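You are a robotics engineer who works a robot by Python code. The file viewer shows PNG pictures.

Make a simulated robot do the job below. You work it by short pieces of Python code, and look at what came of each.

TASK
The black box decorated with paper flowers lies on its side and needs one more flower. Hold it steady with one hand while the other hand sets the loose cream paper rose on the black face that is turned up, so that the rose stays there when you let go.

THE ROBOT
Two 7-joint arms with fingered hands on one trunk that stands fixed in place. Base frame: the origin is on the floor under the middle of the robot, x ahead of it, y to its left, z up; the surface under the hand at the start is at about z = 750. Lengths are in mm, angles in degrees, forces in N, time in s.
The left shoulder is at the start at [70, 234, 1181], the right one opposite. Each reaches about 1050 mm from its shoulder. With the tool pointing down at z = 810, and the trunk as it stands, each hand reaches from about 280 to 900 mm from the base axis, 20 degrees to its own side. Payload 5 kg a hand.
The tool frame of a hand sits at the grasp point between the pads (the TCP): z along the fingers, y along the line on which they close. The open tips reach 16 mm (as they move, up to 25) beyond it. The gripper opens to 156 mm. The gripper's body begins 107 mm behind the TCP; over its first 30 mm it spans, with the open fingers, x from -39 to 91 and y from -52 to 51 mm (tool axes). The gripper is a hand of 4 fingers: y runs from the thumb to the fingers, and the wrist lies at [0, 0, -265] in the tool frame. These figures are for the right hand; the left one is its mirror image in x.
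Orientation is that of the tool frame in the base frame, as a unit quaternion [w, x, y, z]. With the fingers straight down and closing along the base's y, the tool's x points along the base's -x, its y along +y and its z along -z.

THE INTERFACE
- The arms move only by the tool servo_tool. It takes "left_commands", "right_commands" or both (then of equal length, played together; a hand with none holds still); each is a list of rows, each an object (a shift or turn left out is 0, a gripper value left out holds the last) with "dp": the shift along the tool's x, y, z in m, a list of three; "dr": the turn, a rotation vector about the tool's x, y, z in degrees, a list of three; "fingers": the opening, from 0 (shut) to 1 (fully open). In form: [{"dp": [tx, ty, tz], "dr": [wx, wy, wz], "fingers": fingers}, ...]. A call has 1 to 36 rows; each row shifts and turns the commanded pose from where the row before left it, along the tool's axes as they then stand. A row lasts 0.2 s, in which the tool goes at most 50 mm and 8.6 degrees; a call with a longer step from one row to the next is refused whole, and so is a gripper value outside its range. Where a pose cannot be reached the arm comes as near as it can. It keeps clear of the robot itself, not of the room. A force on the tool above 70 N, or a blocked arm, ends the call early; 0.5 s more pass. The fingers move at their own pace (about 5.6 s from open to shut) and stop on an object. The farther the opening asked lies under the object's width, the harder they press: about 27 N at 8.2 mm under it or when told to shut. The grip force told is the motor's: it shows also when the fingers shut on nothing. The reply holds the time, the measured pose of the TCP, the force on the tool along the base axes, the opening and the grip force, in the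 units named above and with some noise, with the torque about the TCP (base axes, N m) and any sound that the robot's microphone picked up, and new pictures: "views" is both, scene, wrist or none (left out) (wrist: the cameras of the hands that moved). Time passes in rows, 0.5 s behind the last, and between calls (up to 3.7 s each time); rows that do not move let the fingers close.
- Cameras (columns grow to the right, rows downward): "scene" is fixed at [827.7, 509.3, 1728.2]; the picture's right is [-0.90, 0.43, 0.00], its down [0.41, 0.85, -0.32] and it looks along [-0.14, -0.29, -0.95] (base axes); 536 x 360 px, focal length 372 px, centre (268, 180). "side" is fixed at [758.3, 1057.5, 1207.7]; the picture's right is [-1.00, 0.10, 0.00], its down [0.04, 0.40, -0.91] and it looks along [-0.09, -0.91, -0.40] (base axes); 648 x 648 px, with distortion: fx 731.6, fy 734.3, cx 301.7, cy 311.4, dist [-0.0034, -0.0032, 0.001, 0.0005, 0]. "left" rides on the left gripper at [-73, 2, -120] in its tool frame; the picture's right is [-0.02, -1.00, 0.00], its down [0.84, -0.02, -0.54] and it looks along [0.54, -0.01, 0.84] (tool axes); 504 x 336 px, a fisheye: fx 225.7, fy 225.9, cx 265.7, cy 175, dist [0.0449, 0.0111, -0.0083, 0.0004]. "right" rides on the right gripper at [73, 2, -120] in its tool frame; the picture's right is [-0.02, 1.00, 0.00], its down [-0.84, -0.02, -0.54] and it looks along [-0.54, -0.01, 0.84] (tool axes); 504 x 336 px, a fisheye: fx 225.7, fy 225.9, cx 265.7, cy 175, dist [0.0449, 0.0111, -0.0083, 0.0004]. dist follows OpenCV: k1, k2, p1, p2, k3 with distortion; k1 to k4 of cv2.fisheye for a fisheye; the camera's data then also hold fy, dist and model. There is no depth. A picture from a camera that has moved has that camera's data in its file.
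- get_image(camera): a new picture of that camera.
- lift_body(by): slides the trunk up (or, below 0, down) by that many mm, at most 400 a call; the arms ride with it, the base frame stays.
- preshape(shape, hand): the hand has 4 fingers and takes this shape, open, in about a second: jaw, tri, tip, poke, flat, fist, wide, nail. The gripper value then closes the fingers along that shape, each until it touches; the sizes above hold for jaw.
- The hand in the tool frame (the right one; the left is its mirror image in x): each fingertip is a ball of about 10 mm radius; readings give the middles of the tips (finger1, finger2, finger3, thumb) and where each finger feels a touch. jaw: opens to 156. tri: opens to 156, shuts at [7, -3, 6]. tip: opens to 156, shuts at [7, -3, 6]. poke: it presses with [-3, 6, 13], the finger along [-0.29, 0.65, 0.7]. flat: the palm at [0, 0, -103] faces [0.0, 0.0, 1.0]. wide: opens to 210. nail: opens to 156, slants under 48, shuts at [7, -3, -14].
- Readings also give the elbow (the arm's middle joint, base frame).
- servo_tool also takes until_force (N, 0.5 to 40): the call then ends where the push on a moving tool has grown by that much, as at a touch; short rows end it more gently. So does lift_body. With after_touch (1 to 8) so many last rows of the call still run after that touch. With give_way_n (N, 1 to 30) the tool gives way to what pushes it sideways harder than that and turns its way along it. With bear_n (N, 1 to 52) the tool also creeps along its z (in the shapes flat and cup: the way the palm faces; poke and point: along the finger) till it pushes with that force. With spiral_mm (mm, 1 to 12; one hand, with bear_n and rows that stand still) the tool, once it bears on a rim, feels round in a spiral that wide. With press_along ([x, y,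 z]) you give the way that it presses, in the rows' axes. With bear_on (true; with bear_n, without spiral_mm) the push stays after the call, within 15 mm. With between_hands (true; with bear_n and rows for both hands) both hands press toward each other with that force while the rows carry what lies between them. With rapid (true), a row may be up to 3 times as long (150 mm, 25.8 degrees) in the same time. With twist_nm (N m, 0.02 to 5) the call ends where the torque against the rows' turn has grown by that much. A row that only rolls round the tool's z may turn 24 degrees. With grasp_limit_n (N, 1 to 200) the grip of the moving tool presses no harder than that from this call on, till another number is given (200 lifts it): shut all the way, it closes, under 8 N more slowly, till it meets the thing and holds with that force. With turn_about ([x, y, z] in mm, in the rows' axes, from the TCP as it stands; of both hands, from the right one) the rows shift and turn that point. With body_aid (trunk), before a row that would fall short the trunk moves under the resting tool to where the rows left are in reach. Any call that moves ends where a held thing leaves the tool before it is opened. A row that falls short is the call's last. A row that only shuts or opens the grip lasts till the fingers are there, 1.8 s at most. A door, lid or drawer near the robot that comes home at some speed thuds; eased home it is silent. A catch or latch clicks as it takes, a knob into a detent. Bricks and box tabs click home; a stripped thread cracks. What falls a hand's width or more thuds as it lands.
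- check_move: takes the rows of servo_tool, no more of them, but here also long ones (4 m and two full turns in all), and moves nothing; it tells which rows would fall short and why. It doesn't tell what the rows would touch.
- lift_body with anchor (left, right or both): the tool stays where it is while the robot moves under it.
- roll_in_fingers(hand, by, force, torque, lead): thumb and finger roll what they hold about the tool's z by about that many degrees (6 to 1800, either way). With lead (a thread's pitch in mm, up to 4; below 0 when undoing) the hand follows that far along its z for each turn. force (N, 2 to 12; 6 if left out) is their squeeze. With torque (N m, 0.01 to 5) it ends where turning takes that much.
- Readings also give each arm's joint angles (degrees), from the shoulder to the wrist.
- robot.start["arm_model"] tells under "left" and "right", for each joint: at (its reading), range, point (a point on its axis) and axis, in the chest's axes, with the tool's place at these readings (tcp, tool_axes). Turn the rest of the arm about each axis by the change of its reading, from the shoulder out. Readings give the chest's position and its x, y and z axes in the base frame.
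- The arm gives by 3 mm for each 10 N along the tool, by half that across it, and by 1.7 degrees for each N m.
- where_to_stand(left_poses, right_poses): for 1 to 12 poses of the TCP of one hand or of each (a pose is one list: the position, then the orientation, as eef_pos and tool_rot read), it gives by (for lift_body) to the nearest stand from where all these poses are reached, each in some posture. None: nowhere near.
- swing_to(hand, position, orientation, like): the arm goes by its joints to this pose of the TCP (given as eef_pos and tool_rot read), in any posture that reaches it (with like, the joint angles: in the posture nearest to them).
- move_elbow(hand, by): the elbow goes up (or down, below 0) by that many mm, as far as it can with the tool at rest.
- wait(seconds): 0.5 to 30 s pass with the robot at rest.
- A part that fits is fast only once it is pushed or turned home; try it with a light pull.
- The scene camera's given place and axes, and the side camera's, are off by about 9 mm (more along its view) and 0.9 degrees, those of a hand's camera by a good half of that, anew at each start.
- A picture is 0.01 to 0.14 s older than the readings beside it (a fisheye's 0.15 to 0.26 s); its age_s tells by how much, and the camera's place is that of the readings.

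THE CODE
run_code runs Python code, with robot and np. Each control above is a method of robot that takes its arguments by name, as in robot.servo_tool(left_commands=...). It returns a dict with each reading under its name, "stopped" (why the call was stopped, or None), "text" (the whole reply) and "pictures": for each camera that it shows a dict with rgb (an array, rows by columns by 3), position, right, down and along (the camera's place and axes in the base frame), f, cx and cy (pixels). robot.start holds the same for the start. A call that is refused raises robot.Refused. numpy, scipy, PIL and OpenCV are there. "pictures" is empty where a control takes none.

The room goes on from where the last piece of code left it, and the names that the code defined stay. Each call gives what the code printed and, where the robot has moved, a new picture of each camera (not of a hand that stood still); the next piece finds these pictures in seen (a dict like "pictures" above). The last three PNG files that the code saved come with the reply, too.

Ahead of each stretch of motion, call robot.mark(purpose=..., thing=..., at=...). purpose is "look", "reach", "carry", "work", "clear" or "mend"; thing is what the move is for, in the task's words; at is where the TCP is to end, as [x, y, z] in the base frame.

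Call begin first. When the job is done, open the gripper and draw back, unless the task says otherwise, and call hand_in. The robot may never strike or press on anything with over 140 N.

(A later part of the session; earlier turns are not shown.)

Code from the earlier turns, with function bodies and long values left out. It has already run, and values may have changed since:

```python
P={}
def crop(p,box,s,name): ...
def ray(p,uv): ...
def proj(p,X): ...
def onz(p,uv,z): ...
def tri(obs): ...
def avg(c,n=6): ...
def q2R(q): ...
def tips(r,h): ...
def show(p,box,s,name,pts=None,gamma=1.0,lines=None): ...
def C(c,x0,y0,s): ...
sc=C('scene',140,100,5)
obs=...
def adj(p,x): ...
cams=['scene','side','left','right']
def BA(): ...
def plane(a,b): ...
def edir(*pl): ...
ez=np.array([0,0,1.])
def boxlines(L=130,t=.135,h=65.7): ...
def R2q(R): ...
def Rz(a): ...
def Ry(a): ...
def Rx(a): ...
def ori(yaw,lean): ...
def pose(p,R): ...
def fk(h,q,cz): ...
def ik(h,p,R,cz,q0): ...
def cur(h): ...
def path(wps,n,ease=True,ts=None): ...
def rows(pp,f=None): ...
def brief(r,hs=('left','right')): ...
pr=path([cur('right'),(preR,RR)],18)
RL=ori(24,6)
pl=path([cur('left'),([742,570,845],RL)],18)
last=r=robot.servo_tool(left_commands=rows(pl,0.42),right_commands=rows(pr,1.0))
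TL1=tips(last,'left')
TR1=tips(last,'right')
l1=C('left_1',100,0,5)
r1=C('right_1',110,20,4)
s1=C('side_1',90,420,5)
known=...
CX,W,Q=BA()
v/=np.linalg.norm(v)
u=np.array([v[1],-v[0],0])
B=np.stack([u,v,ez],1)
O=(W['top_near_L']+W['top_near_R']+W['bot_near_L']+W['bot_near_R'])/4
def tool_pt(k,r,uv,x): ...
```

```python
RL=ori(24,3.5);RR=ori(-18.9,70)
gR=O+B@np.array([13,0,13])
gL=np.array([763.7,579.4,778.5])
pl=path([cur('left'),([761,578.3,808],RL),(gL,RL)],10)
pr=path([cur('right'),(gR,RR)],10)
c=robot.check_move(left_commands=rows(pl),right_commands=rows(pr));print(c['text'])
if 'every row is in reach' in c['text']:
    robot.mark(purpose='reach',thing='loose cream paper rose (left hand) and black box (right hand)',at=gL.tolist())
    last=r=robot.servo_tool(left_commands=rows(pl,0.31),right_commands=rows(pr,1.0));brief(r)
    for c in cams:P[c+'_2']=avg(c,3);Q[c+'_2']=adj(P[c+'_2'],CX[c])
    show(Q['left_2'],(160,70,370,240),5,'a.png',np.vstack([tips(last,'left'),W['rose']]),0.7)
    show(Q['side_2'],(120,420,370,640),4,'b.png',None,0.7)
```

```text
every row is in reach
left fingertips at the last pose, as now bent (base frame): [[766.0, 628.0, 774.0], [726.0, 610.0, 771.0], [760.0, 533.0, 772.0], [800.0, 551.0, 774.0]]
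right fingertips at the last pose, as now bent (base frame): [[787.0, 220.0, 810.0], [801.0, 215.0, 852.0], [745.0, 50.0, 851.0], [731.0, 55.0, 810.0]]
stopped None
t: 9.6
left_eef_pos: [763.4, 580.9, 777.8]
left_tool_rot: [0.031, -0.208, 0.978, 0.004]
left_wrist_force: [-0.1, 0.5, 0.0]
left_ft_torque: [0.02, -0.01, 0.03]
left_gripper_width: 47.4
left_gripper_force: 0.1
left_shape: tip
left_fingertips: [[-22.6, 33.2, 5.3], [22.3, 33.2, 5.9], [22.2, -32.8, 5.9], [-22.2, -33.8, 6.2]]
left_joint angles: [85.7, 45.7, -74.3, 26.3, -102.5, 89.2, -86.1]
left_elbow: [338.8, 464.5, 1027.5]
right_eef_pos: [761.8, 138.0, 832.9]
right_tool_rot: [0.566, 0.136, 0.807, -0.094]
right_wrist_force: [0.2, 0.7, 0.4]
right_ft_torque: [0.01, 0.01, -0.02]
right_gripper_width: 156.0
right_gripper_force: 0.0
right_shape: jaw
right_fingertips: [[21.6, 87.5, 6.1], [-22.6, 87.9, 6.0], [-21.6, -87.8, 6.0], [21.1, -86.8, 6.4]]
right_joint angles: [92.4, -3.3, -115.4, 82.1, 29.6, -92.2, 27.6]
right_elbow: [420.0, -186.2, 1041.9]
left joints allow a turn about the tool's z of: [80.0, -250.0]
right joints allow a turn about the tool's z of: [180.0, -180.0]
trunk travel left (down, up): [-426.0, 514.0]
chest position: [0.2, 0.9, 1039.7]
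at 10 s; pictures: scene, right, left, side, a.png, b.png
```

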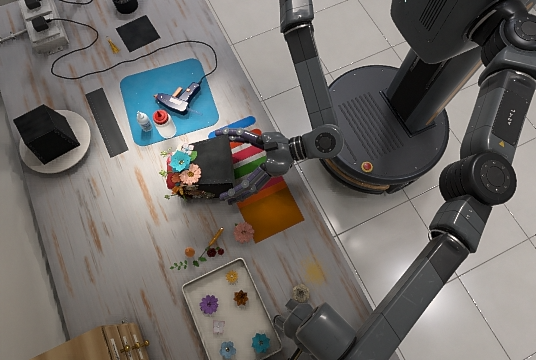

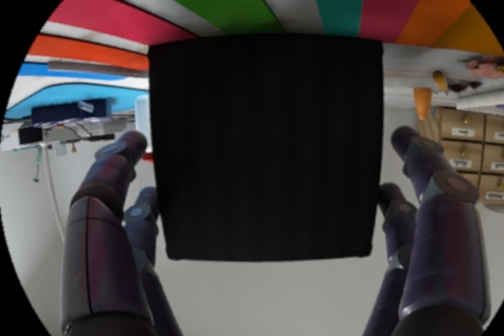

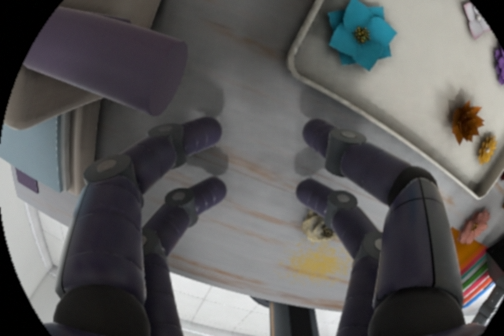

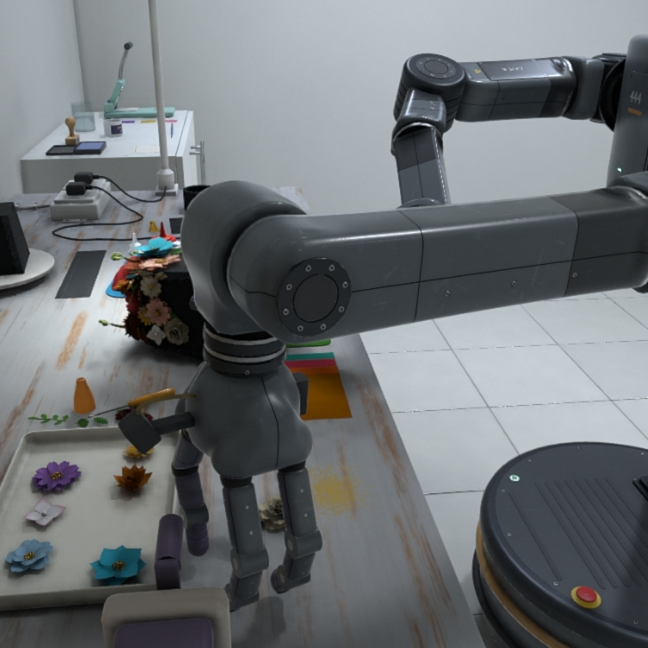

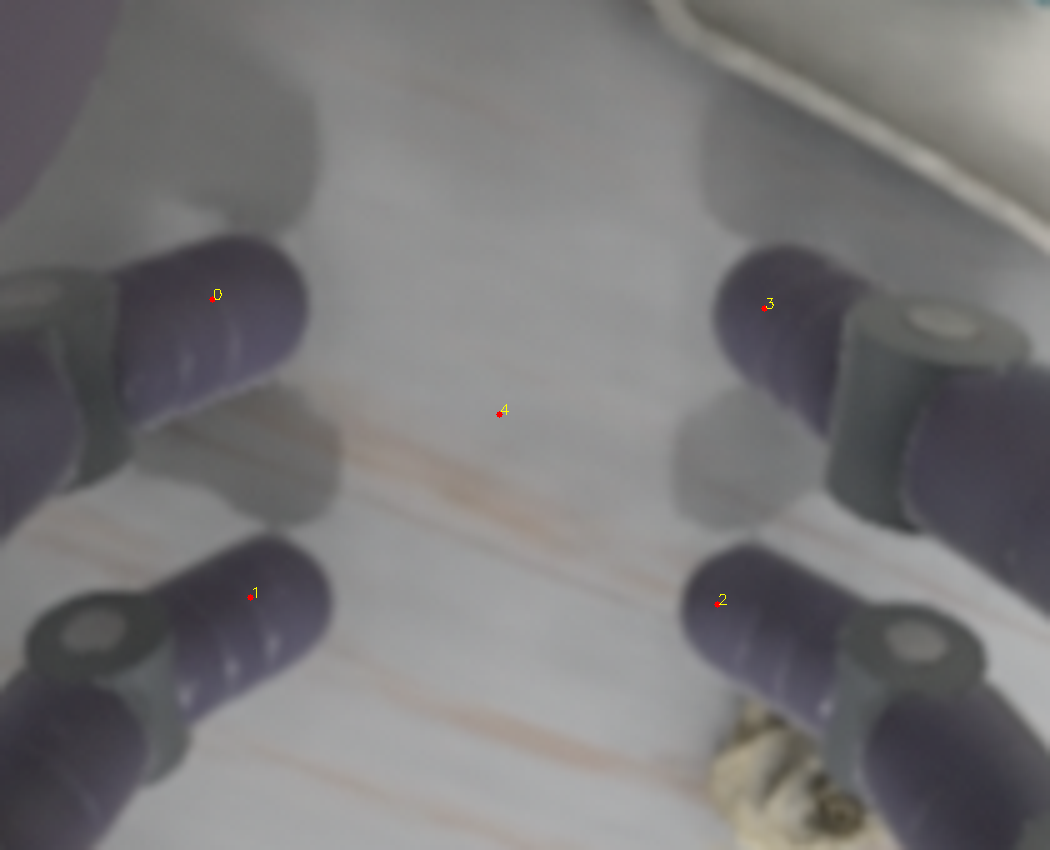

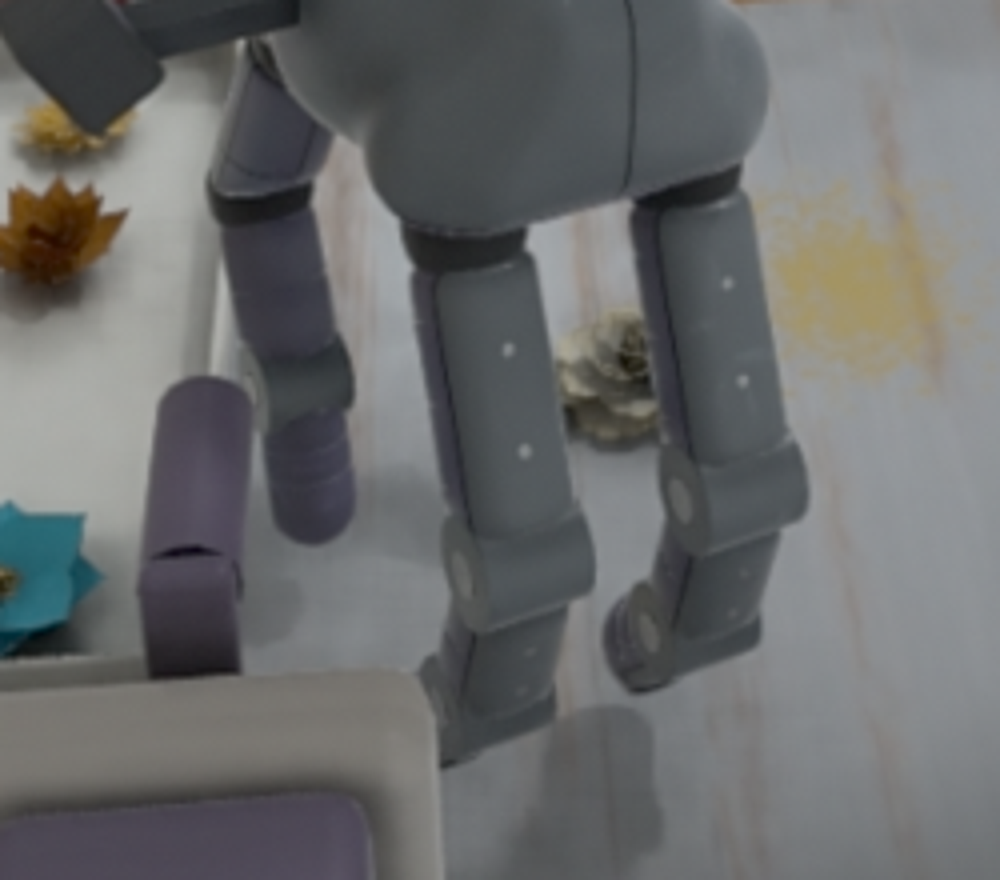

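```python
for c in cams:P[c+'_2']=avg(c,5);Q[c+'_2']=adj(P[c+'_2'],CX[c])
X=onz(Q['scene_2'],(300.5,293),756);print(X)
a=np.linspace(0,2*np.pi,17)
def ring(X,rr=22.5):
    c=X+rr*np.stack([np.cos(a),np.sin(a),0*a],1);return list(zip(c[:-1],c[1:]))
show(Q['scene_2'],(270,265,340,335),10,'a.png',[X,X+[0,0,10]],0.7,ring(X))
show(Q['left_2'],(280,185,370,275),8,'b.png',[X,X+[0,0,10]],0.7,ring(X))
show(Q['side_2'],(235,475,325,565),8,'c.png',[X,X+[0,0,10]],0.7,ring(X))
```

```text
[726.38227298 500.6496288  756.        ]
at 10 s; pictures: a.png, b.png, c.png
```

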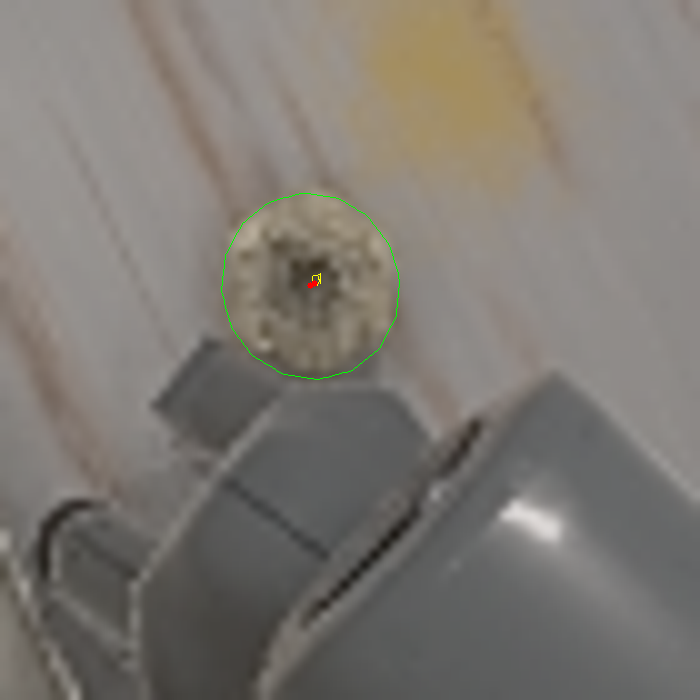

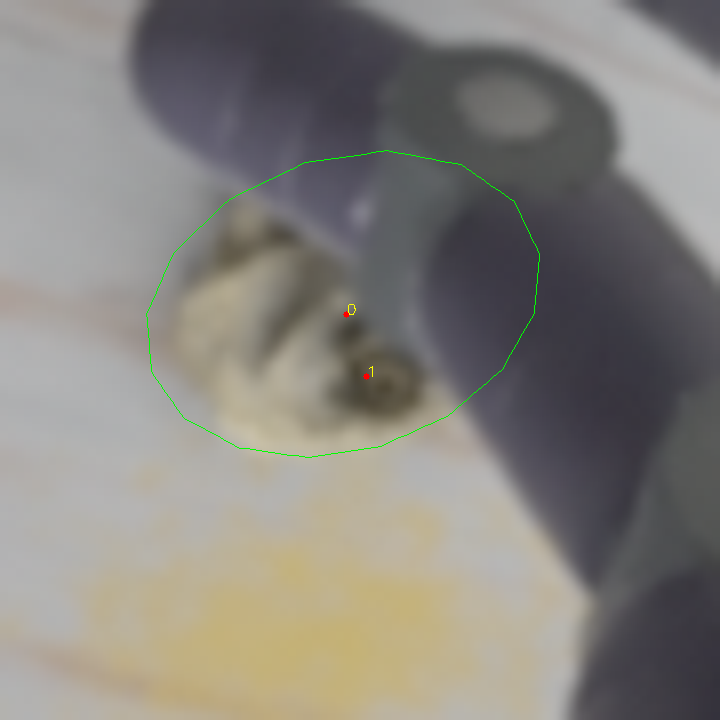

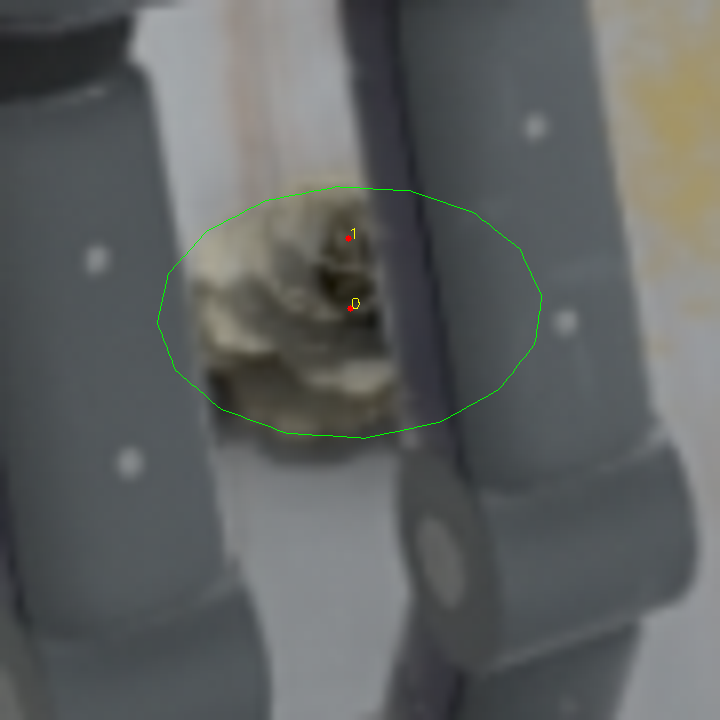

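```python
RL=ori(15,0)
p0,R0=cur('left')
gL=np.array([726.3,499.8,783])
pl=path([(p0,R0),(p0+[-4,-8,22],ori(22,3)),(gL+[4,9,22],RL),(gL,RL)],10,ts=[0,.25,.72,1])
c=robot.check_move(left_commands=rows(pl));print(c['text'])
if 'every row is in reach' in c['text']:
    robot.mark(purpose='mend',thing='loose cream paper rose, found at a new place; right hand closes on the black box',at=gL.tolist())
    last=r=robot.servo_tool(left_commands=rows(pl),right_commands=[{'fingers':0.0}]*10,grasp_limit_n=6);brief(r)
    for c in cams:P[c+'_3']=avg(c,3);Q[c+'_3']=adj(P[c+'_3'],CX[c])
    X=np.array([726.3,499.8,756])
    show(Q['left_3'],(160,70,370,240),5,'a.png',np.vstack([tips(last,'left'),X,X+[0,0,10]]),0.7,ring(X))
    show(Q['side_3'],(200,420,370,590),5,'b.png',None,0.7)
```

```text
every row is in reach
left fingertips at the last pose, as now bent (base frame): [[738.0, 537.0, 778.0], [696.0, 526.0, 778.0], [713.0, 462.0, 778.0], [756.0, 473.0, 778.0]]
stopped None
t: 12.0
left_eef_pos: [726.4, 500.0, 784.3]
left_tool_rot: [-0.001, -0.133, 0.991, 0.001]
left_wrist_force: [-0.3, -0.4, 0.1]
left_ft_torque: [0.02, -0.01, 0.0]
left_gripper_width: 47.4
left_gripper_force: 0.1
left_shape: tip
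left_fingertips: [[-22.6, 33.2, 5.3], [22.3, 33.2, 5.9], [22.3, -33.7, 5.9], [-22.2, -33.8, 6.2]]
left_joint angles: [83.0, 53.5, -74.6, 49.4, -99.7, 94.8, -79.8]
left_elbow: [301.7, 495.0, 1020.2]
right_eef_pos: [761.9, 138.0, 832.7]
right_tool_rot: [0.566, 0.136, 0.808, -0.094]
right_wrist_force: [0.8, -0.4, 0.6]
right_ft_torque: [0.01, 0.05, -0.05]
right_gripper_width: 124.1
right_gripper_force: 5.9
right_shape: jaw
right_fingertips: [[21.8, 71.8, 6.1], [-21.9, 69.7, 5.5], [-21.2, -71.4, 6.2], [22.8, -73.3, 6.3]]
right_touch: [[21.6, 64.2, 6.2], [-22.0, 62.1, 5.4], [-22.4, -62.3, 6.4], [22.6, -66.0, -4.2]]
right_joint angles: [92.4, -3.3, -115.4, 82.0, 29.6, -92.2, 27.6]
right_elbow: [420.0, -186.2, 1041.9]
left joints allow a turn about the tool's z of: [90.0, -250.0]
right joints allow a turn about the tool's z of: [180.0, -180.0]
trunk travel left (down, up): [-426.0, 514.0]
chest position: [0.2, 1.0, 1039.7]
at 12 s; pictures: scene, right, left, side, a.png, b.png
```

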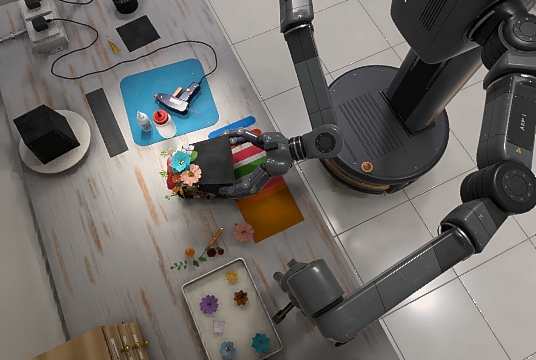

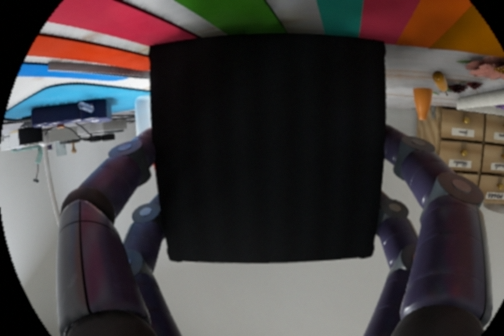

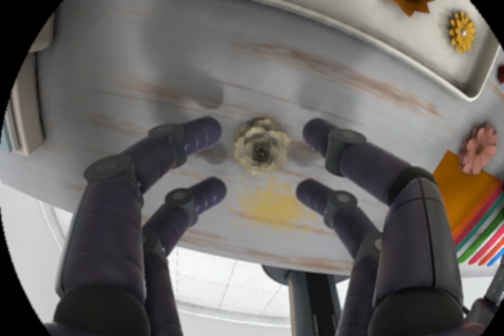

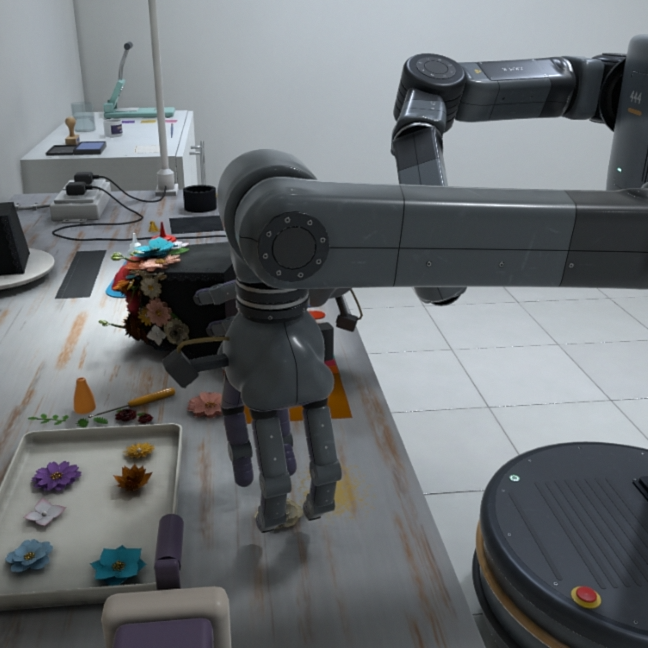

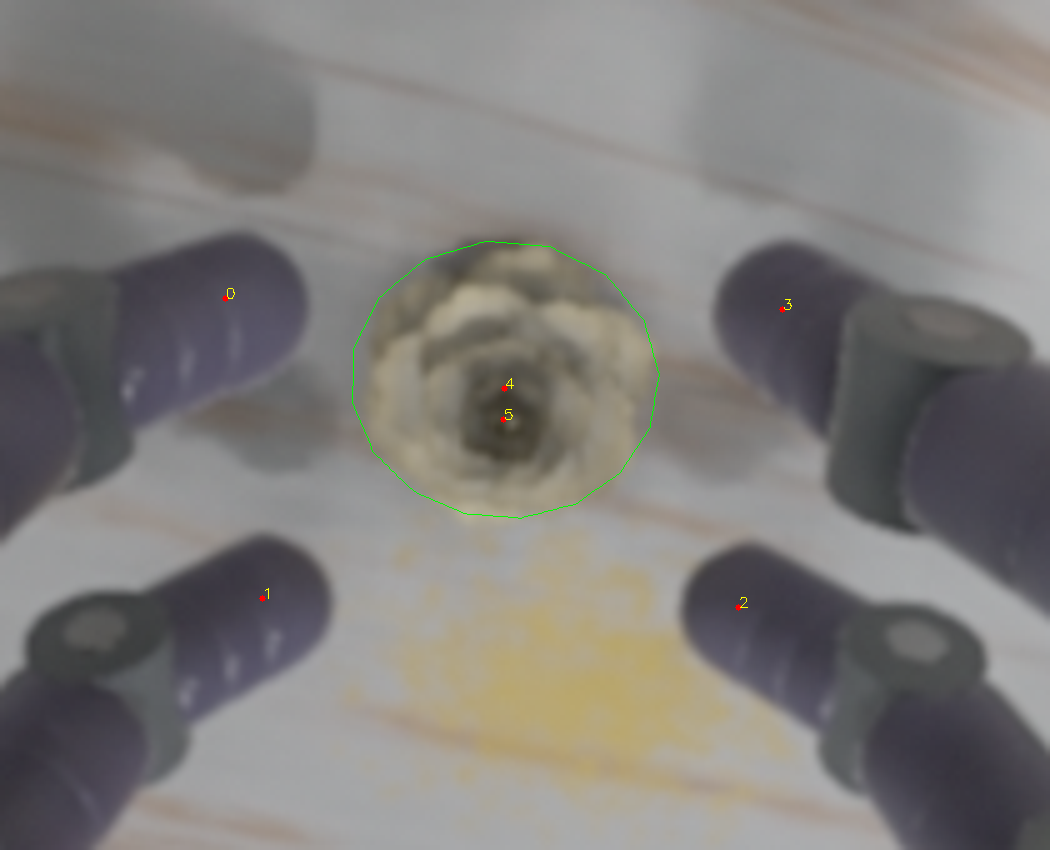

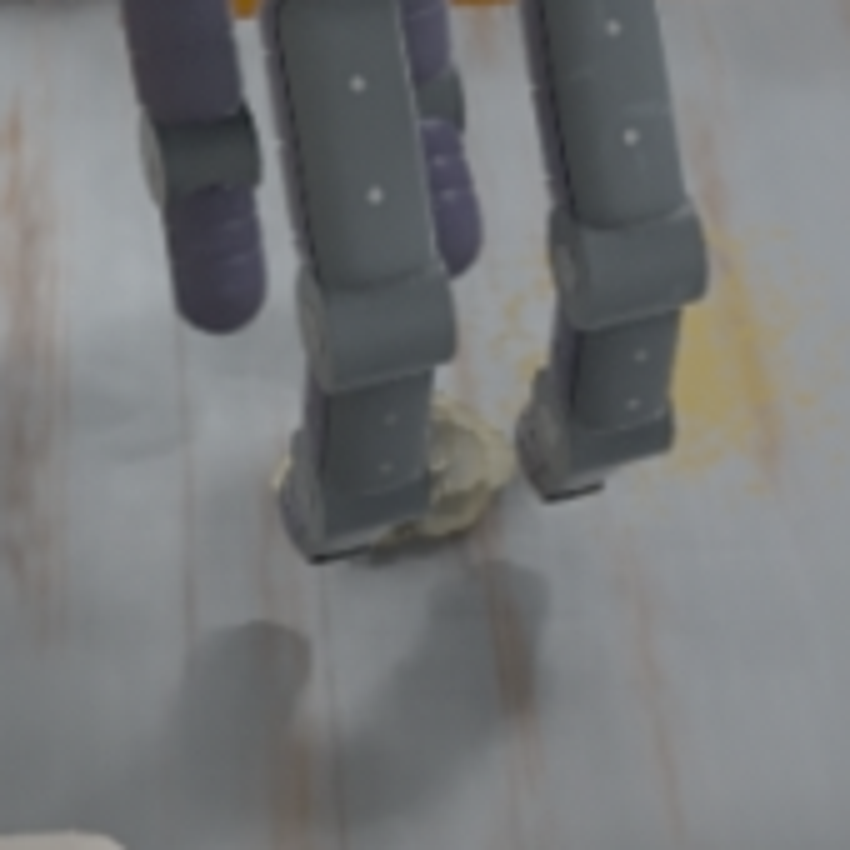

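```python
robot.mark(purpose='reach',thing='loose cream paper rose',at=[726.3,499.8,769])
last=r=robot.servo_tool(left_commands=[{'dp':[0,0,.005]}]*2+[{'dp':[0,0,.0012]}]*8,until_force=2.0);brief(r,['left'])
```

```text
stopped stopped in row 9 (left hand): the force on the tool changed by as much as was asked; the commanded pose now lies on the row's line, as far along as the tool got
t: 14.2
left_eef_pos: [726.6, 498.8, 769.3]
left_tool_rot: [-0.001, -0.133, 0.991, 0.001]
left_wrist_force: [0.1, -0.6, 0.7]
left_ft_torque: [-0.03, 0.01, -0.04]
left_gripper_width: 47.6
left_gripper_force: 0.1
left_shape: tip
left_fingertips: [[-21.9, 34.2, 6.0], [21.3, 33.1, 6.3], [22.1, -32.9, 6.4], [-22.2, -33.8, 6.2]]
left_touch: [[-24.3, 33.0, 18.2], -, [18.3, -33.4, 17.1], -]
left_joint angles: [81.6, 53.5, -74.7, 49.3, -99.5, 93.4, -79.8]
left_elbow: [302.8, 498.1, 1015.2]
left joints allow a turn about the tool's z of: [90.0, -250.0]
trunk travel left (down, up): [-426.0, 514.0]
chest position: [0.2, 0.9, 1039.7]
stopped in row 9 (left hand): the force on the tool changed by as much as was asked; the commanded pose now lies on the row's line, as far along as the tool got
at 14 s; pictures: scene, left, side
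```

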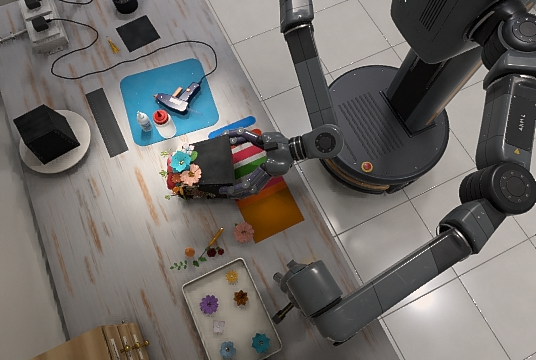

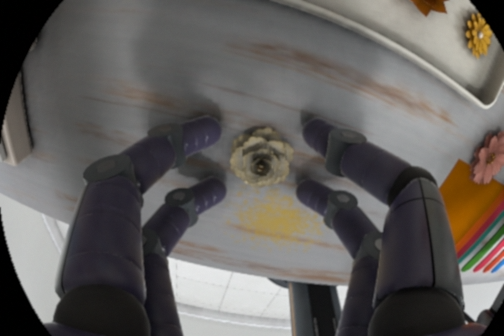

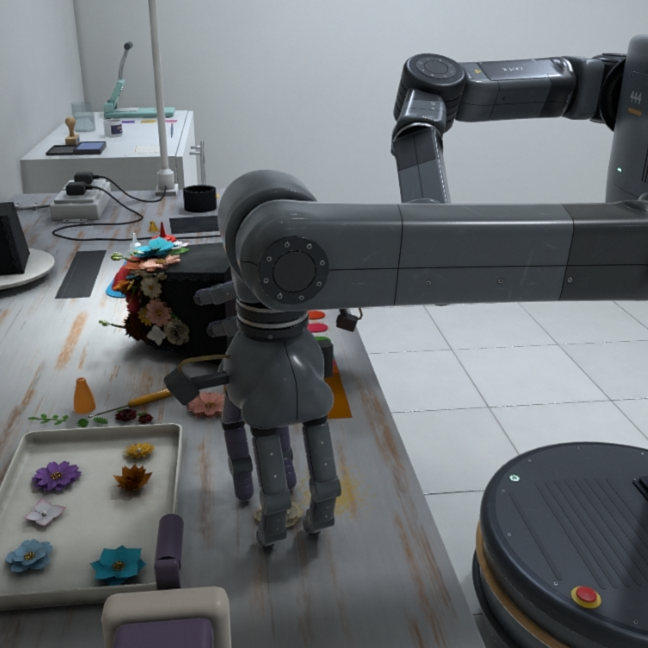

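```python
robot.mark(purpose='reach',thing='loose cream paper rose',at=[726.5,499,770])
last=r=robot.servo_tool(left_commands=[{'dp':[0,0,-.0008]},{'fingers':0.0},{},{}],grasp_limit_n=3);brief(r,['left'])
for c in ['left','side']:P[c+'_4']=avg(c,3);Q[c+'_4']=adj(P[c+'_4'],CX[c])
show(Q['left_4'],(160,70,370,240),5,'a.png',np.vstack([tips(last,'left'),X,X+[0,0,10]]),0.7,ring(X))
show(Q['side_4'],(200,420,370,590),5,'b.png',None,0.7)
```

```text
stopped None
t: 16.9
left_eef_pos: [724.7, 499.8, 769.1]
left_tool_rot: [-0.001, -0.133, 0.991, 0.001]
left_wrist_force: [-1.1, 0.2, 1.7]
left_mean force: [-0.37, 0.1, 2.38]
left_ft_torque: [-0.01, 0.04, -0.05]
left_gripper_width: 0.1
left_gripper_force: 2.9
left_shape: tip
left_fingertips: [[-21.8, 11.2, 8.2], [23.0, 11.2, 7.0], [21.9, -10.7, 6.9], [-22.4, -7.9, 7.0]]
left_touch: [[-17.3, 12.0, 14.8], [17.5, 10.5, 14.5], [17.2, -9.0, 14.1], [-18.1, -7.9, 13.9]]
left_joint angles: [81.7, 53.6, -74.6, 49.5, -99.5, 93.5, -79.8]
left_elbow: [302.4, 498.7, 1013.5]
left joints allow a turn about the tool's z of: [90.0, -250.0]
trunk travel left (down, up): [-426.0, 514.0]
chest position: [-0.0, 0.9, 1039.7]
at 17 s; pictures: scene, left, side, a.png, b.png
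```

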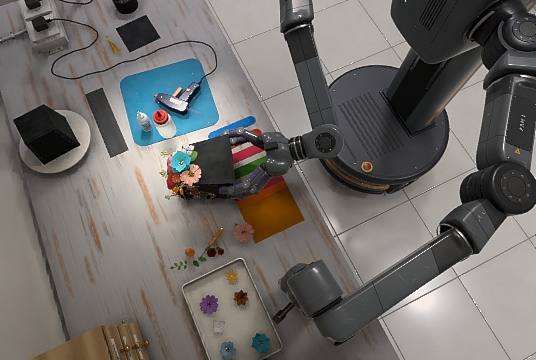

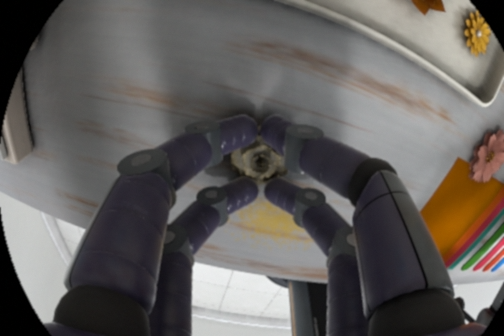

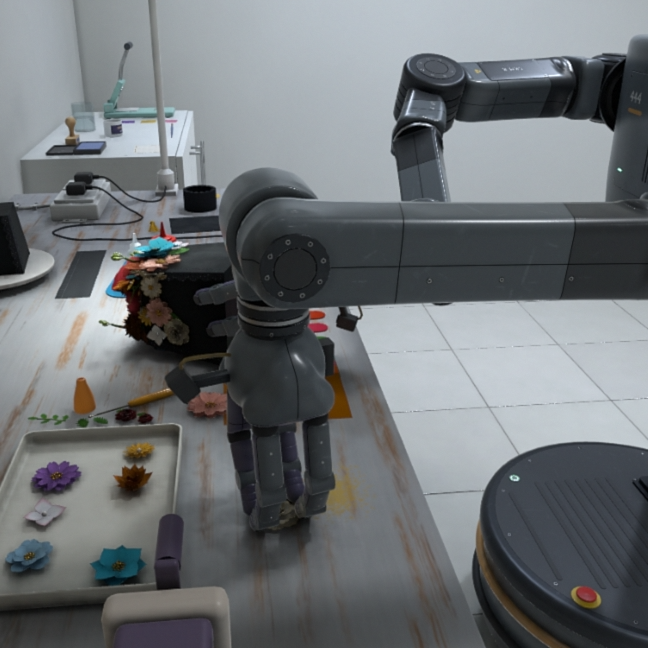

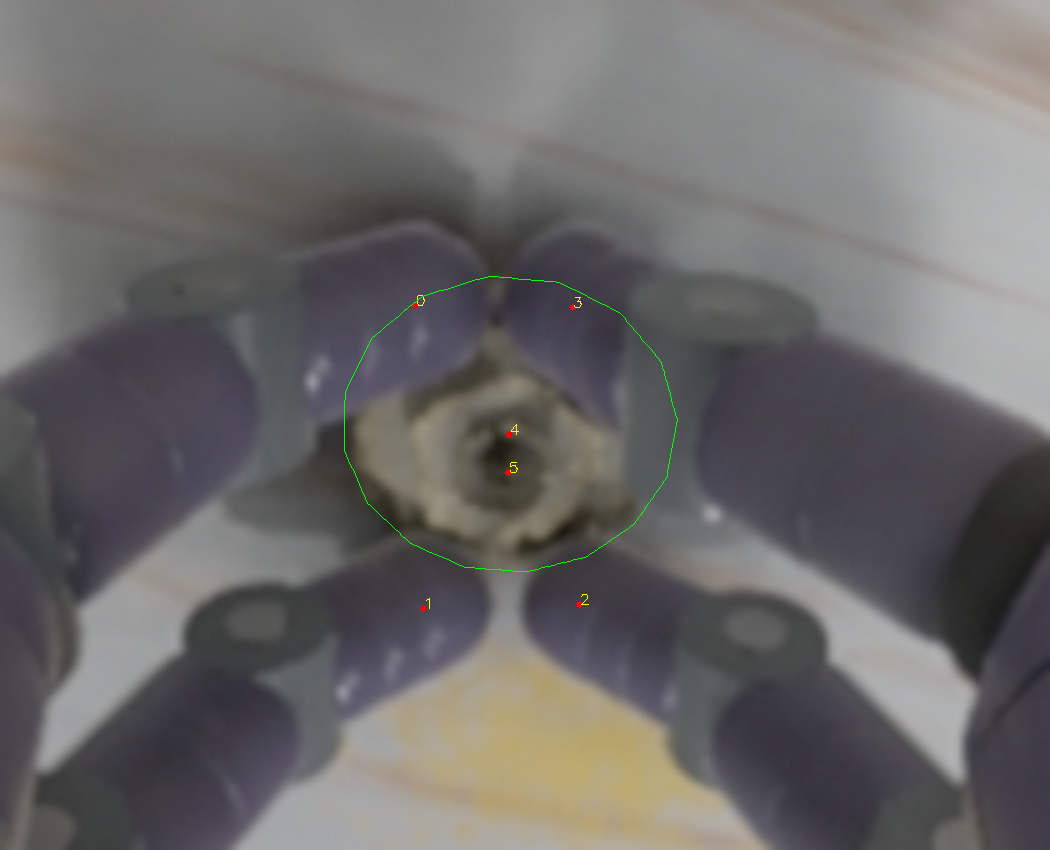

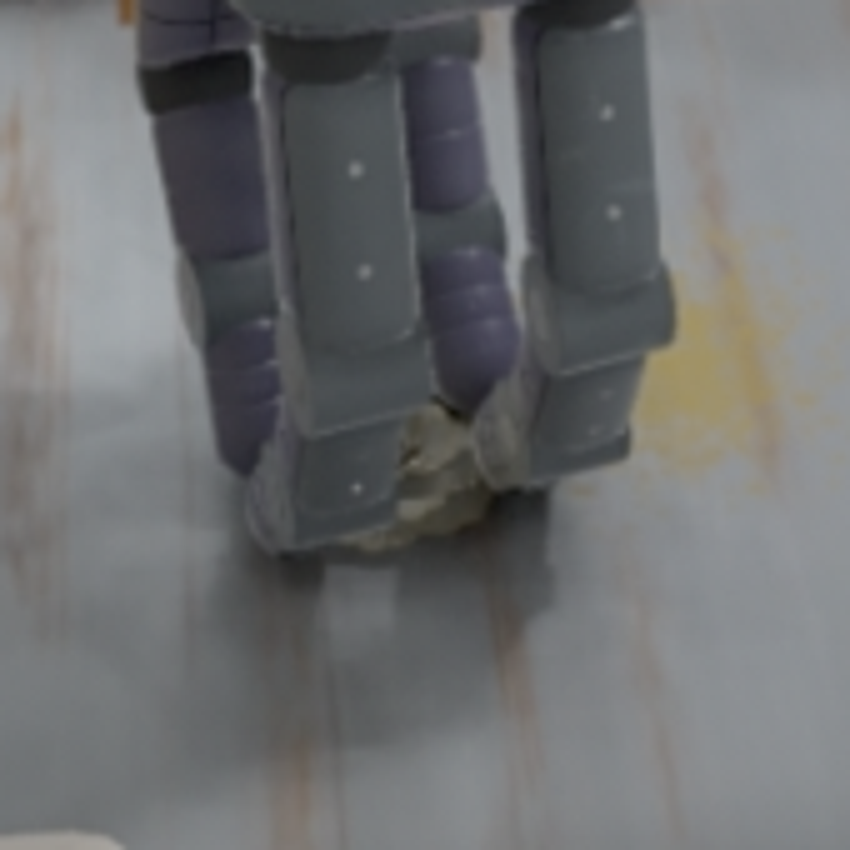

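```python
robot.mark(purpose='carry',thing='loose cream paper rose',at=[725,499.8,790])
last=r=robot.servo_tool(left_commands=[{'dp':[0,0,-d/1000]} for d in(2,3,5,6,5)]);brief(r,['left'])
for c in ['left','side']:P[c+'_5']=avg(c,3);Q[c+'_5']=adj(P[c+'_5'],CX[c])
show(Q['left_5'],(160,70,370,240),5,'a.png',np.vstack([tips(last,'left'),X,X+[0,0,10]]),0.7,ring(X))
show(Q['side_5'],(200,420,370,590),5,'b.png',None,0.7)
```

```text
stopped None
t: 18.4
left_eef_pos: [726.4, 499.8, 789.5]
left_tool_rot: [-0.001, -0.133, 0.991, 0.001]
left_wrist_force: [-0.1, -0.3, 0.0]
left_ft_torque: [0.01, 0.01, 0.01]
left_gripper_width: 0.1
left_gripper_force: 2.7
left_shape: tip
left_fingertips: [[-21.8, 11.2, 8.2], [23.0, 11.2, 7.0], [21.9, -10.7, 6.9], [-22.4, -7.9, 7.0]]
left_touch: [[-16.9, 11.2, 15.2], [16.5, 10.8, 14.2], [17.3, -9.6, 13.9], [-18.9, -7.8, 15.3]]
left_joint angles: [83.4, 53.5, -74.4, 49.4, -99.8, 95.4, -79.8]
left_elbow: [299.9, 497.5, 1021.7]
left joints allow a turn about the tool's z of: [90.0, -250.0]
trunk travel left (down, up): [-426.0, 514.0]
chest position: [0.2, 1.1, 1039.7]
at 18 s; pictures: scene, left, side, a.png, b.png
```

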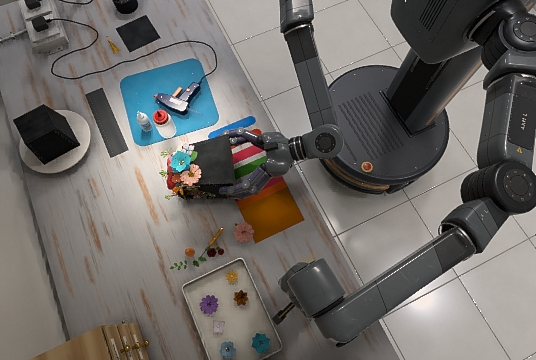

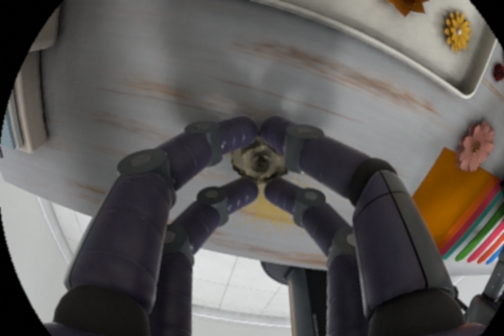

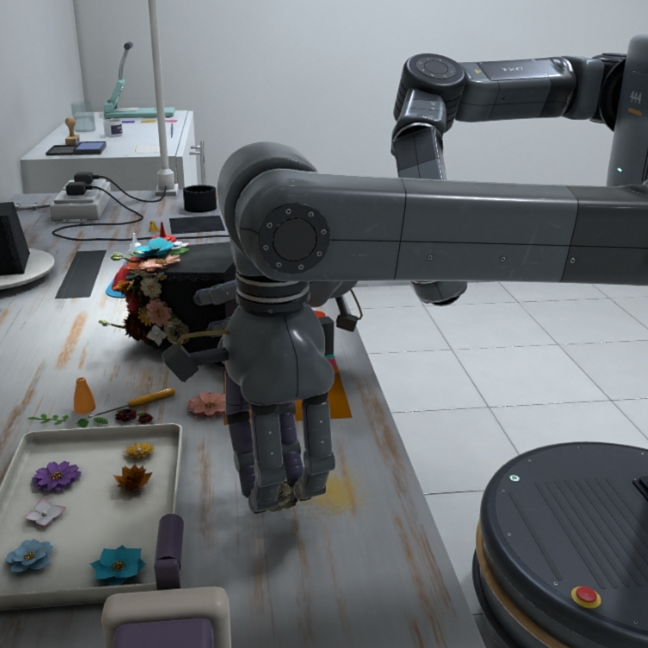

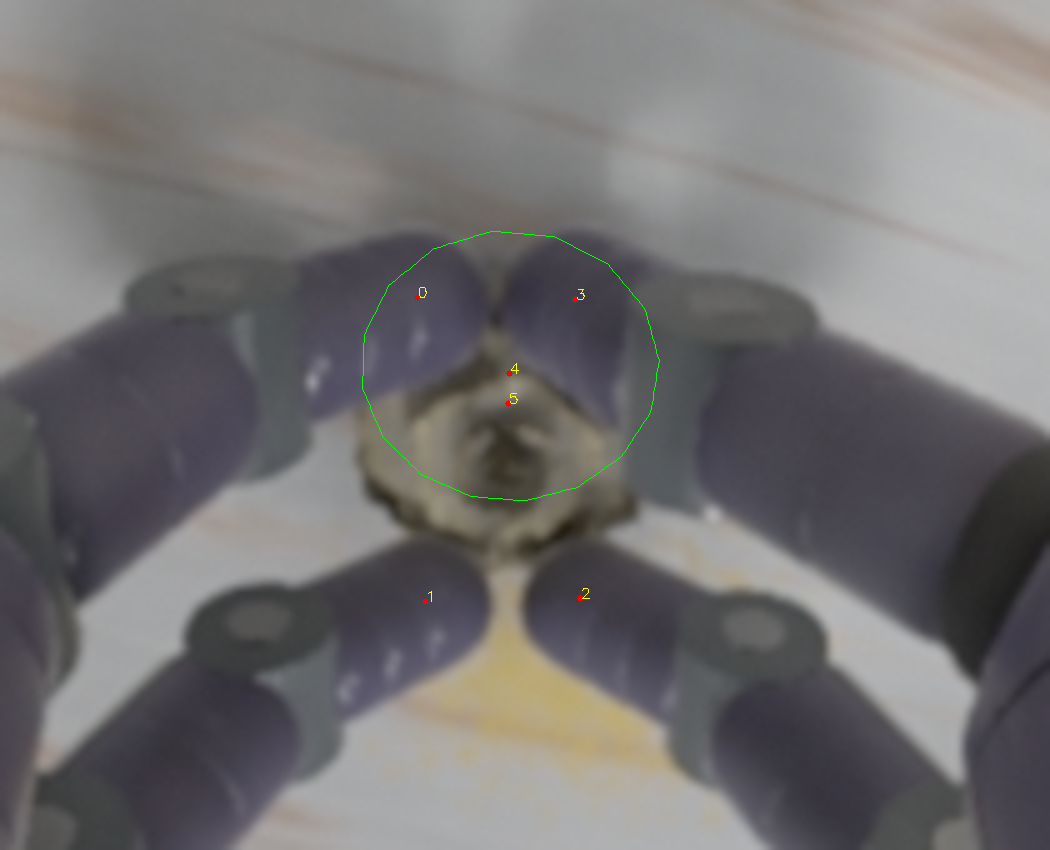

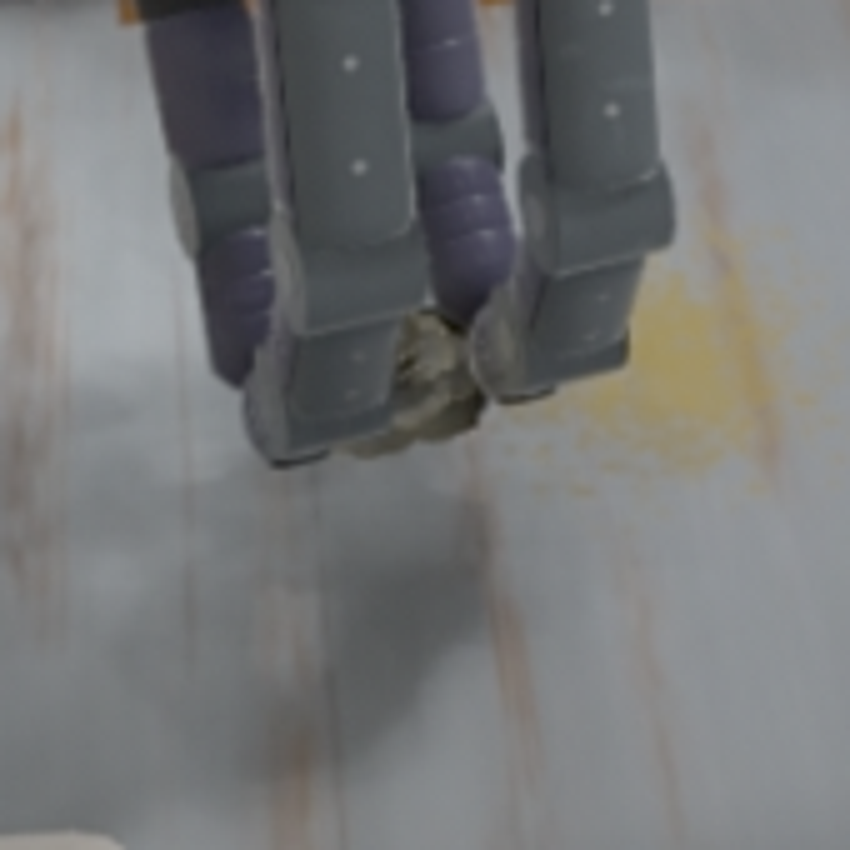

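```python
RP=ori(-18.9,-6.0)
surf=O+B@np.array([38,-3,0]);surf[2]=880.5
pP=surf-RP[:,2]*18
preP=pP-RP[:,2]*14
p0,R0=cur('left')
pl=path([(p0,R0),([730,450,865],ori(10,0)),([750,290,932],ori(-6,-1)),(preP+[-6,18,17],ori(-17,-5)),(preP,RP)],24,ts=[0,.22,.53,.85,1])
c=robot.check_move(left_commands=rows(pl)+rows([(preP,RP),(pP,RP)]));print(c['text'],pP)
print([((p-O)@B).round().tolist() for p,_ in pl[::2]])
if 'every row is in reach' in c['text']:
    robot.mark(purpose='carry',thing='loose cream paper rose',at=pP.tolist())
    last=r=robot.servo_tool(left_commands=rows(pl));brief(r)
    for c in cams:P[c+'_6']=avg(c,3);Q[c+'_6']=adj(P[c+'_6'],CX[c])
    show(Q['left_6'],(130,40,400,270),4,'a.png',[surf],0.6,boxlines(t=.118))
    show(Q['side_6'],(100,170,340,380),5,'b.png',[surf],0.6)
```

```text
every row is in reach
left fingertips at the last pose, as now bent (base frame): [[808.0, 129.0, 888.0], [767.0, 143.0, 894.0], [759.0, 122.0, 894.0], [803.0, 110.0, 889.0]] [786.2187556  125.47364022 898.40139412]
[[-138.0, 332.0, -31.0], [-135.0, 325.0, -11.0], [-130.0, 312.0, 14.0], [-120.0, 291.0, 40.0], [-106.0, 258.0, 66.0], [-82.0, 208.0, 93.0], [-55.0, 155.0, 110.0], [-29.0, 107.0, 111.0], [-0.0, 59.0, 110.0], [22.0, 24.0, 109.0], [33.0, 8.0, 107.0], [39.0, -1.0, 99.0], [41.0, -3.0, 92.0]]
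stopped None
t: 23.5
left_eef_pos: [785.7, 123.6, 910.8]
left_tool_rot: [-0.052, 0.165, 0.985, 0.008]
left_wrist_force: [0.1, 0.2, -0.2]
left_ft_torque: [0.01, 0.01, 0.02]
left_gripper_width: 0.1
left_gripper_force: 2.8
left_shape: tip
left_fingertips: [[-22.1, 12.4, 7.5], [23.0, 11.2, 7.0], [21.9, -10.7, 6.9], [-22.4, -7.9, 7.0]]
left_touch: [[-17.0, 12.0, 15.2], [16.9, 11.2, 13.7], [16.9, -10.3, 13.7], [-17.8, -8.0, 15.1]]
left_joint angles: [97.2, 8.1, -76.3, 22.6, -101.3, 108.1, -94.9]
left_elbow: [418.3, 251.0, 1089.8]
right_eef_pos: [762.0, 138.0, 832.7]
right_tool_rot: [0.566, 0.135, 0.808, -0.094]
right_wrist_force: [-0.8, 0.3, 0.1]
right_ft_torque: [0.02, 0.02, 0.03]
right_gripper_width: 124.0
right_gripper_force: 5.9
right_shape: jaw
right_fingertips: [[21.8, 71.8, 6.1], [-21.9, 69.7, 5.5], [-21.2, -71.4, 6.2], [21.9, -73.2, 5.4]]
right_touch: [[21.9, 63.8, 5.8], [-22.0, 62.4, 6.2], [-21.6, -63.4, 5.7], [22.7, -66.7, -4.0]]
right_joint angles: [92.4, -3.3, -115.4, 82.0, 29.6, -92.2, 27.6]
right_elbow: [420.0, -186.2, 1041.9]
left joints allow a turn about the tool's z of: [70.0, -260.0]
trunk travel left (down, up): [-426.0, 514.0]
chest position: [0.3, 0.7, 1039.7]
at 24 s; pictures: scene, left, side, a.png, b.png
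```

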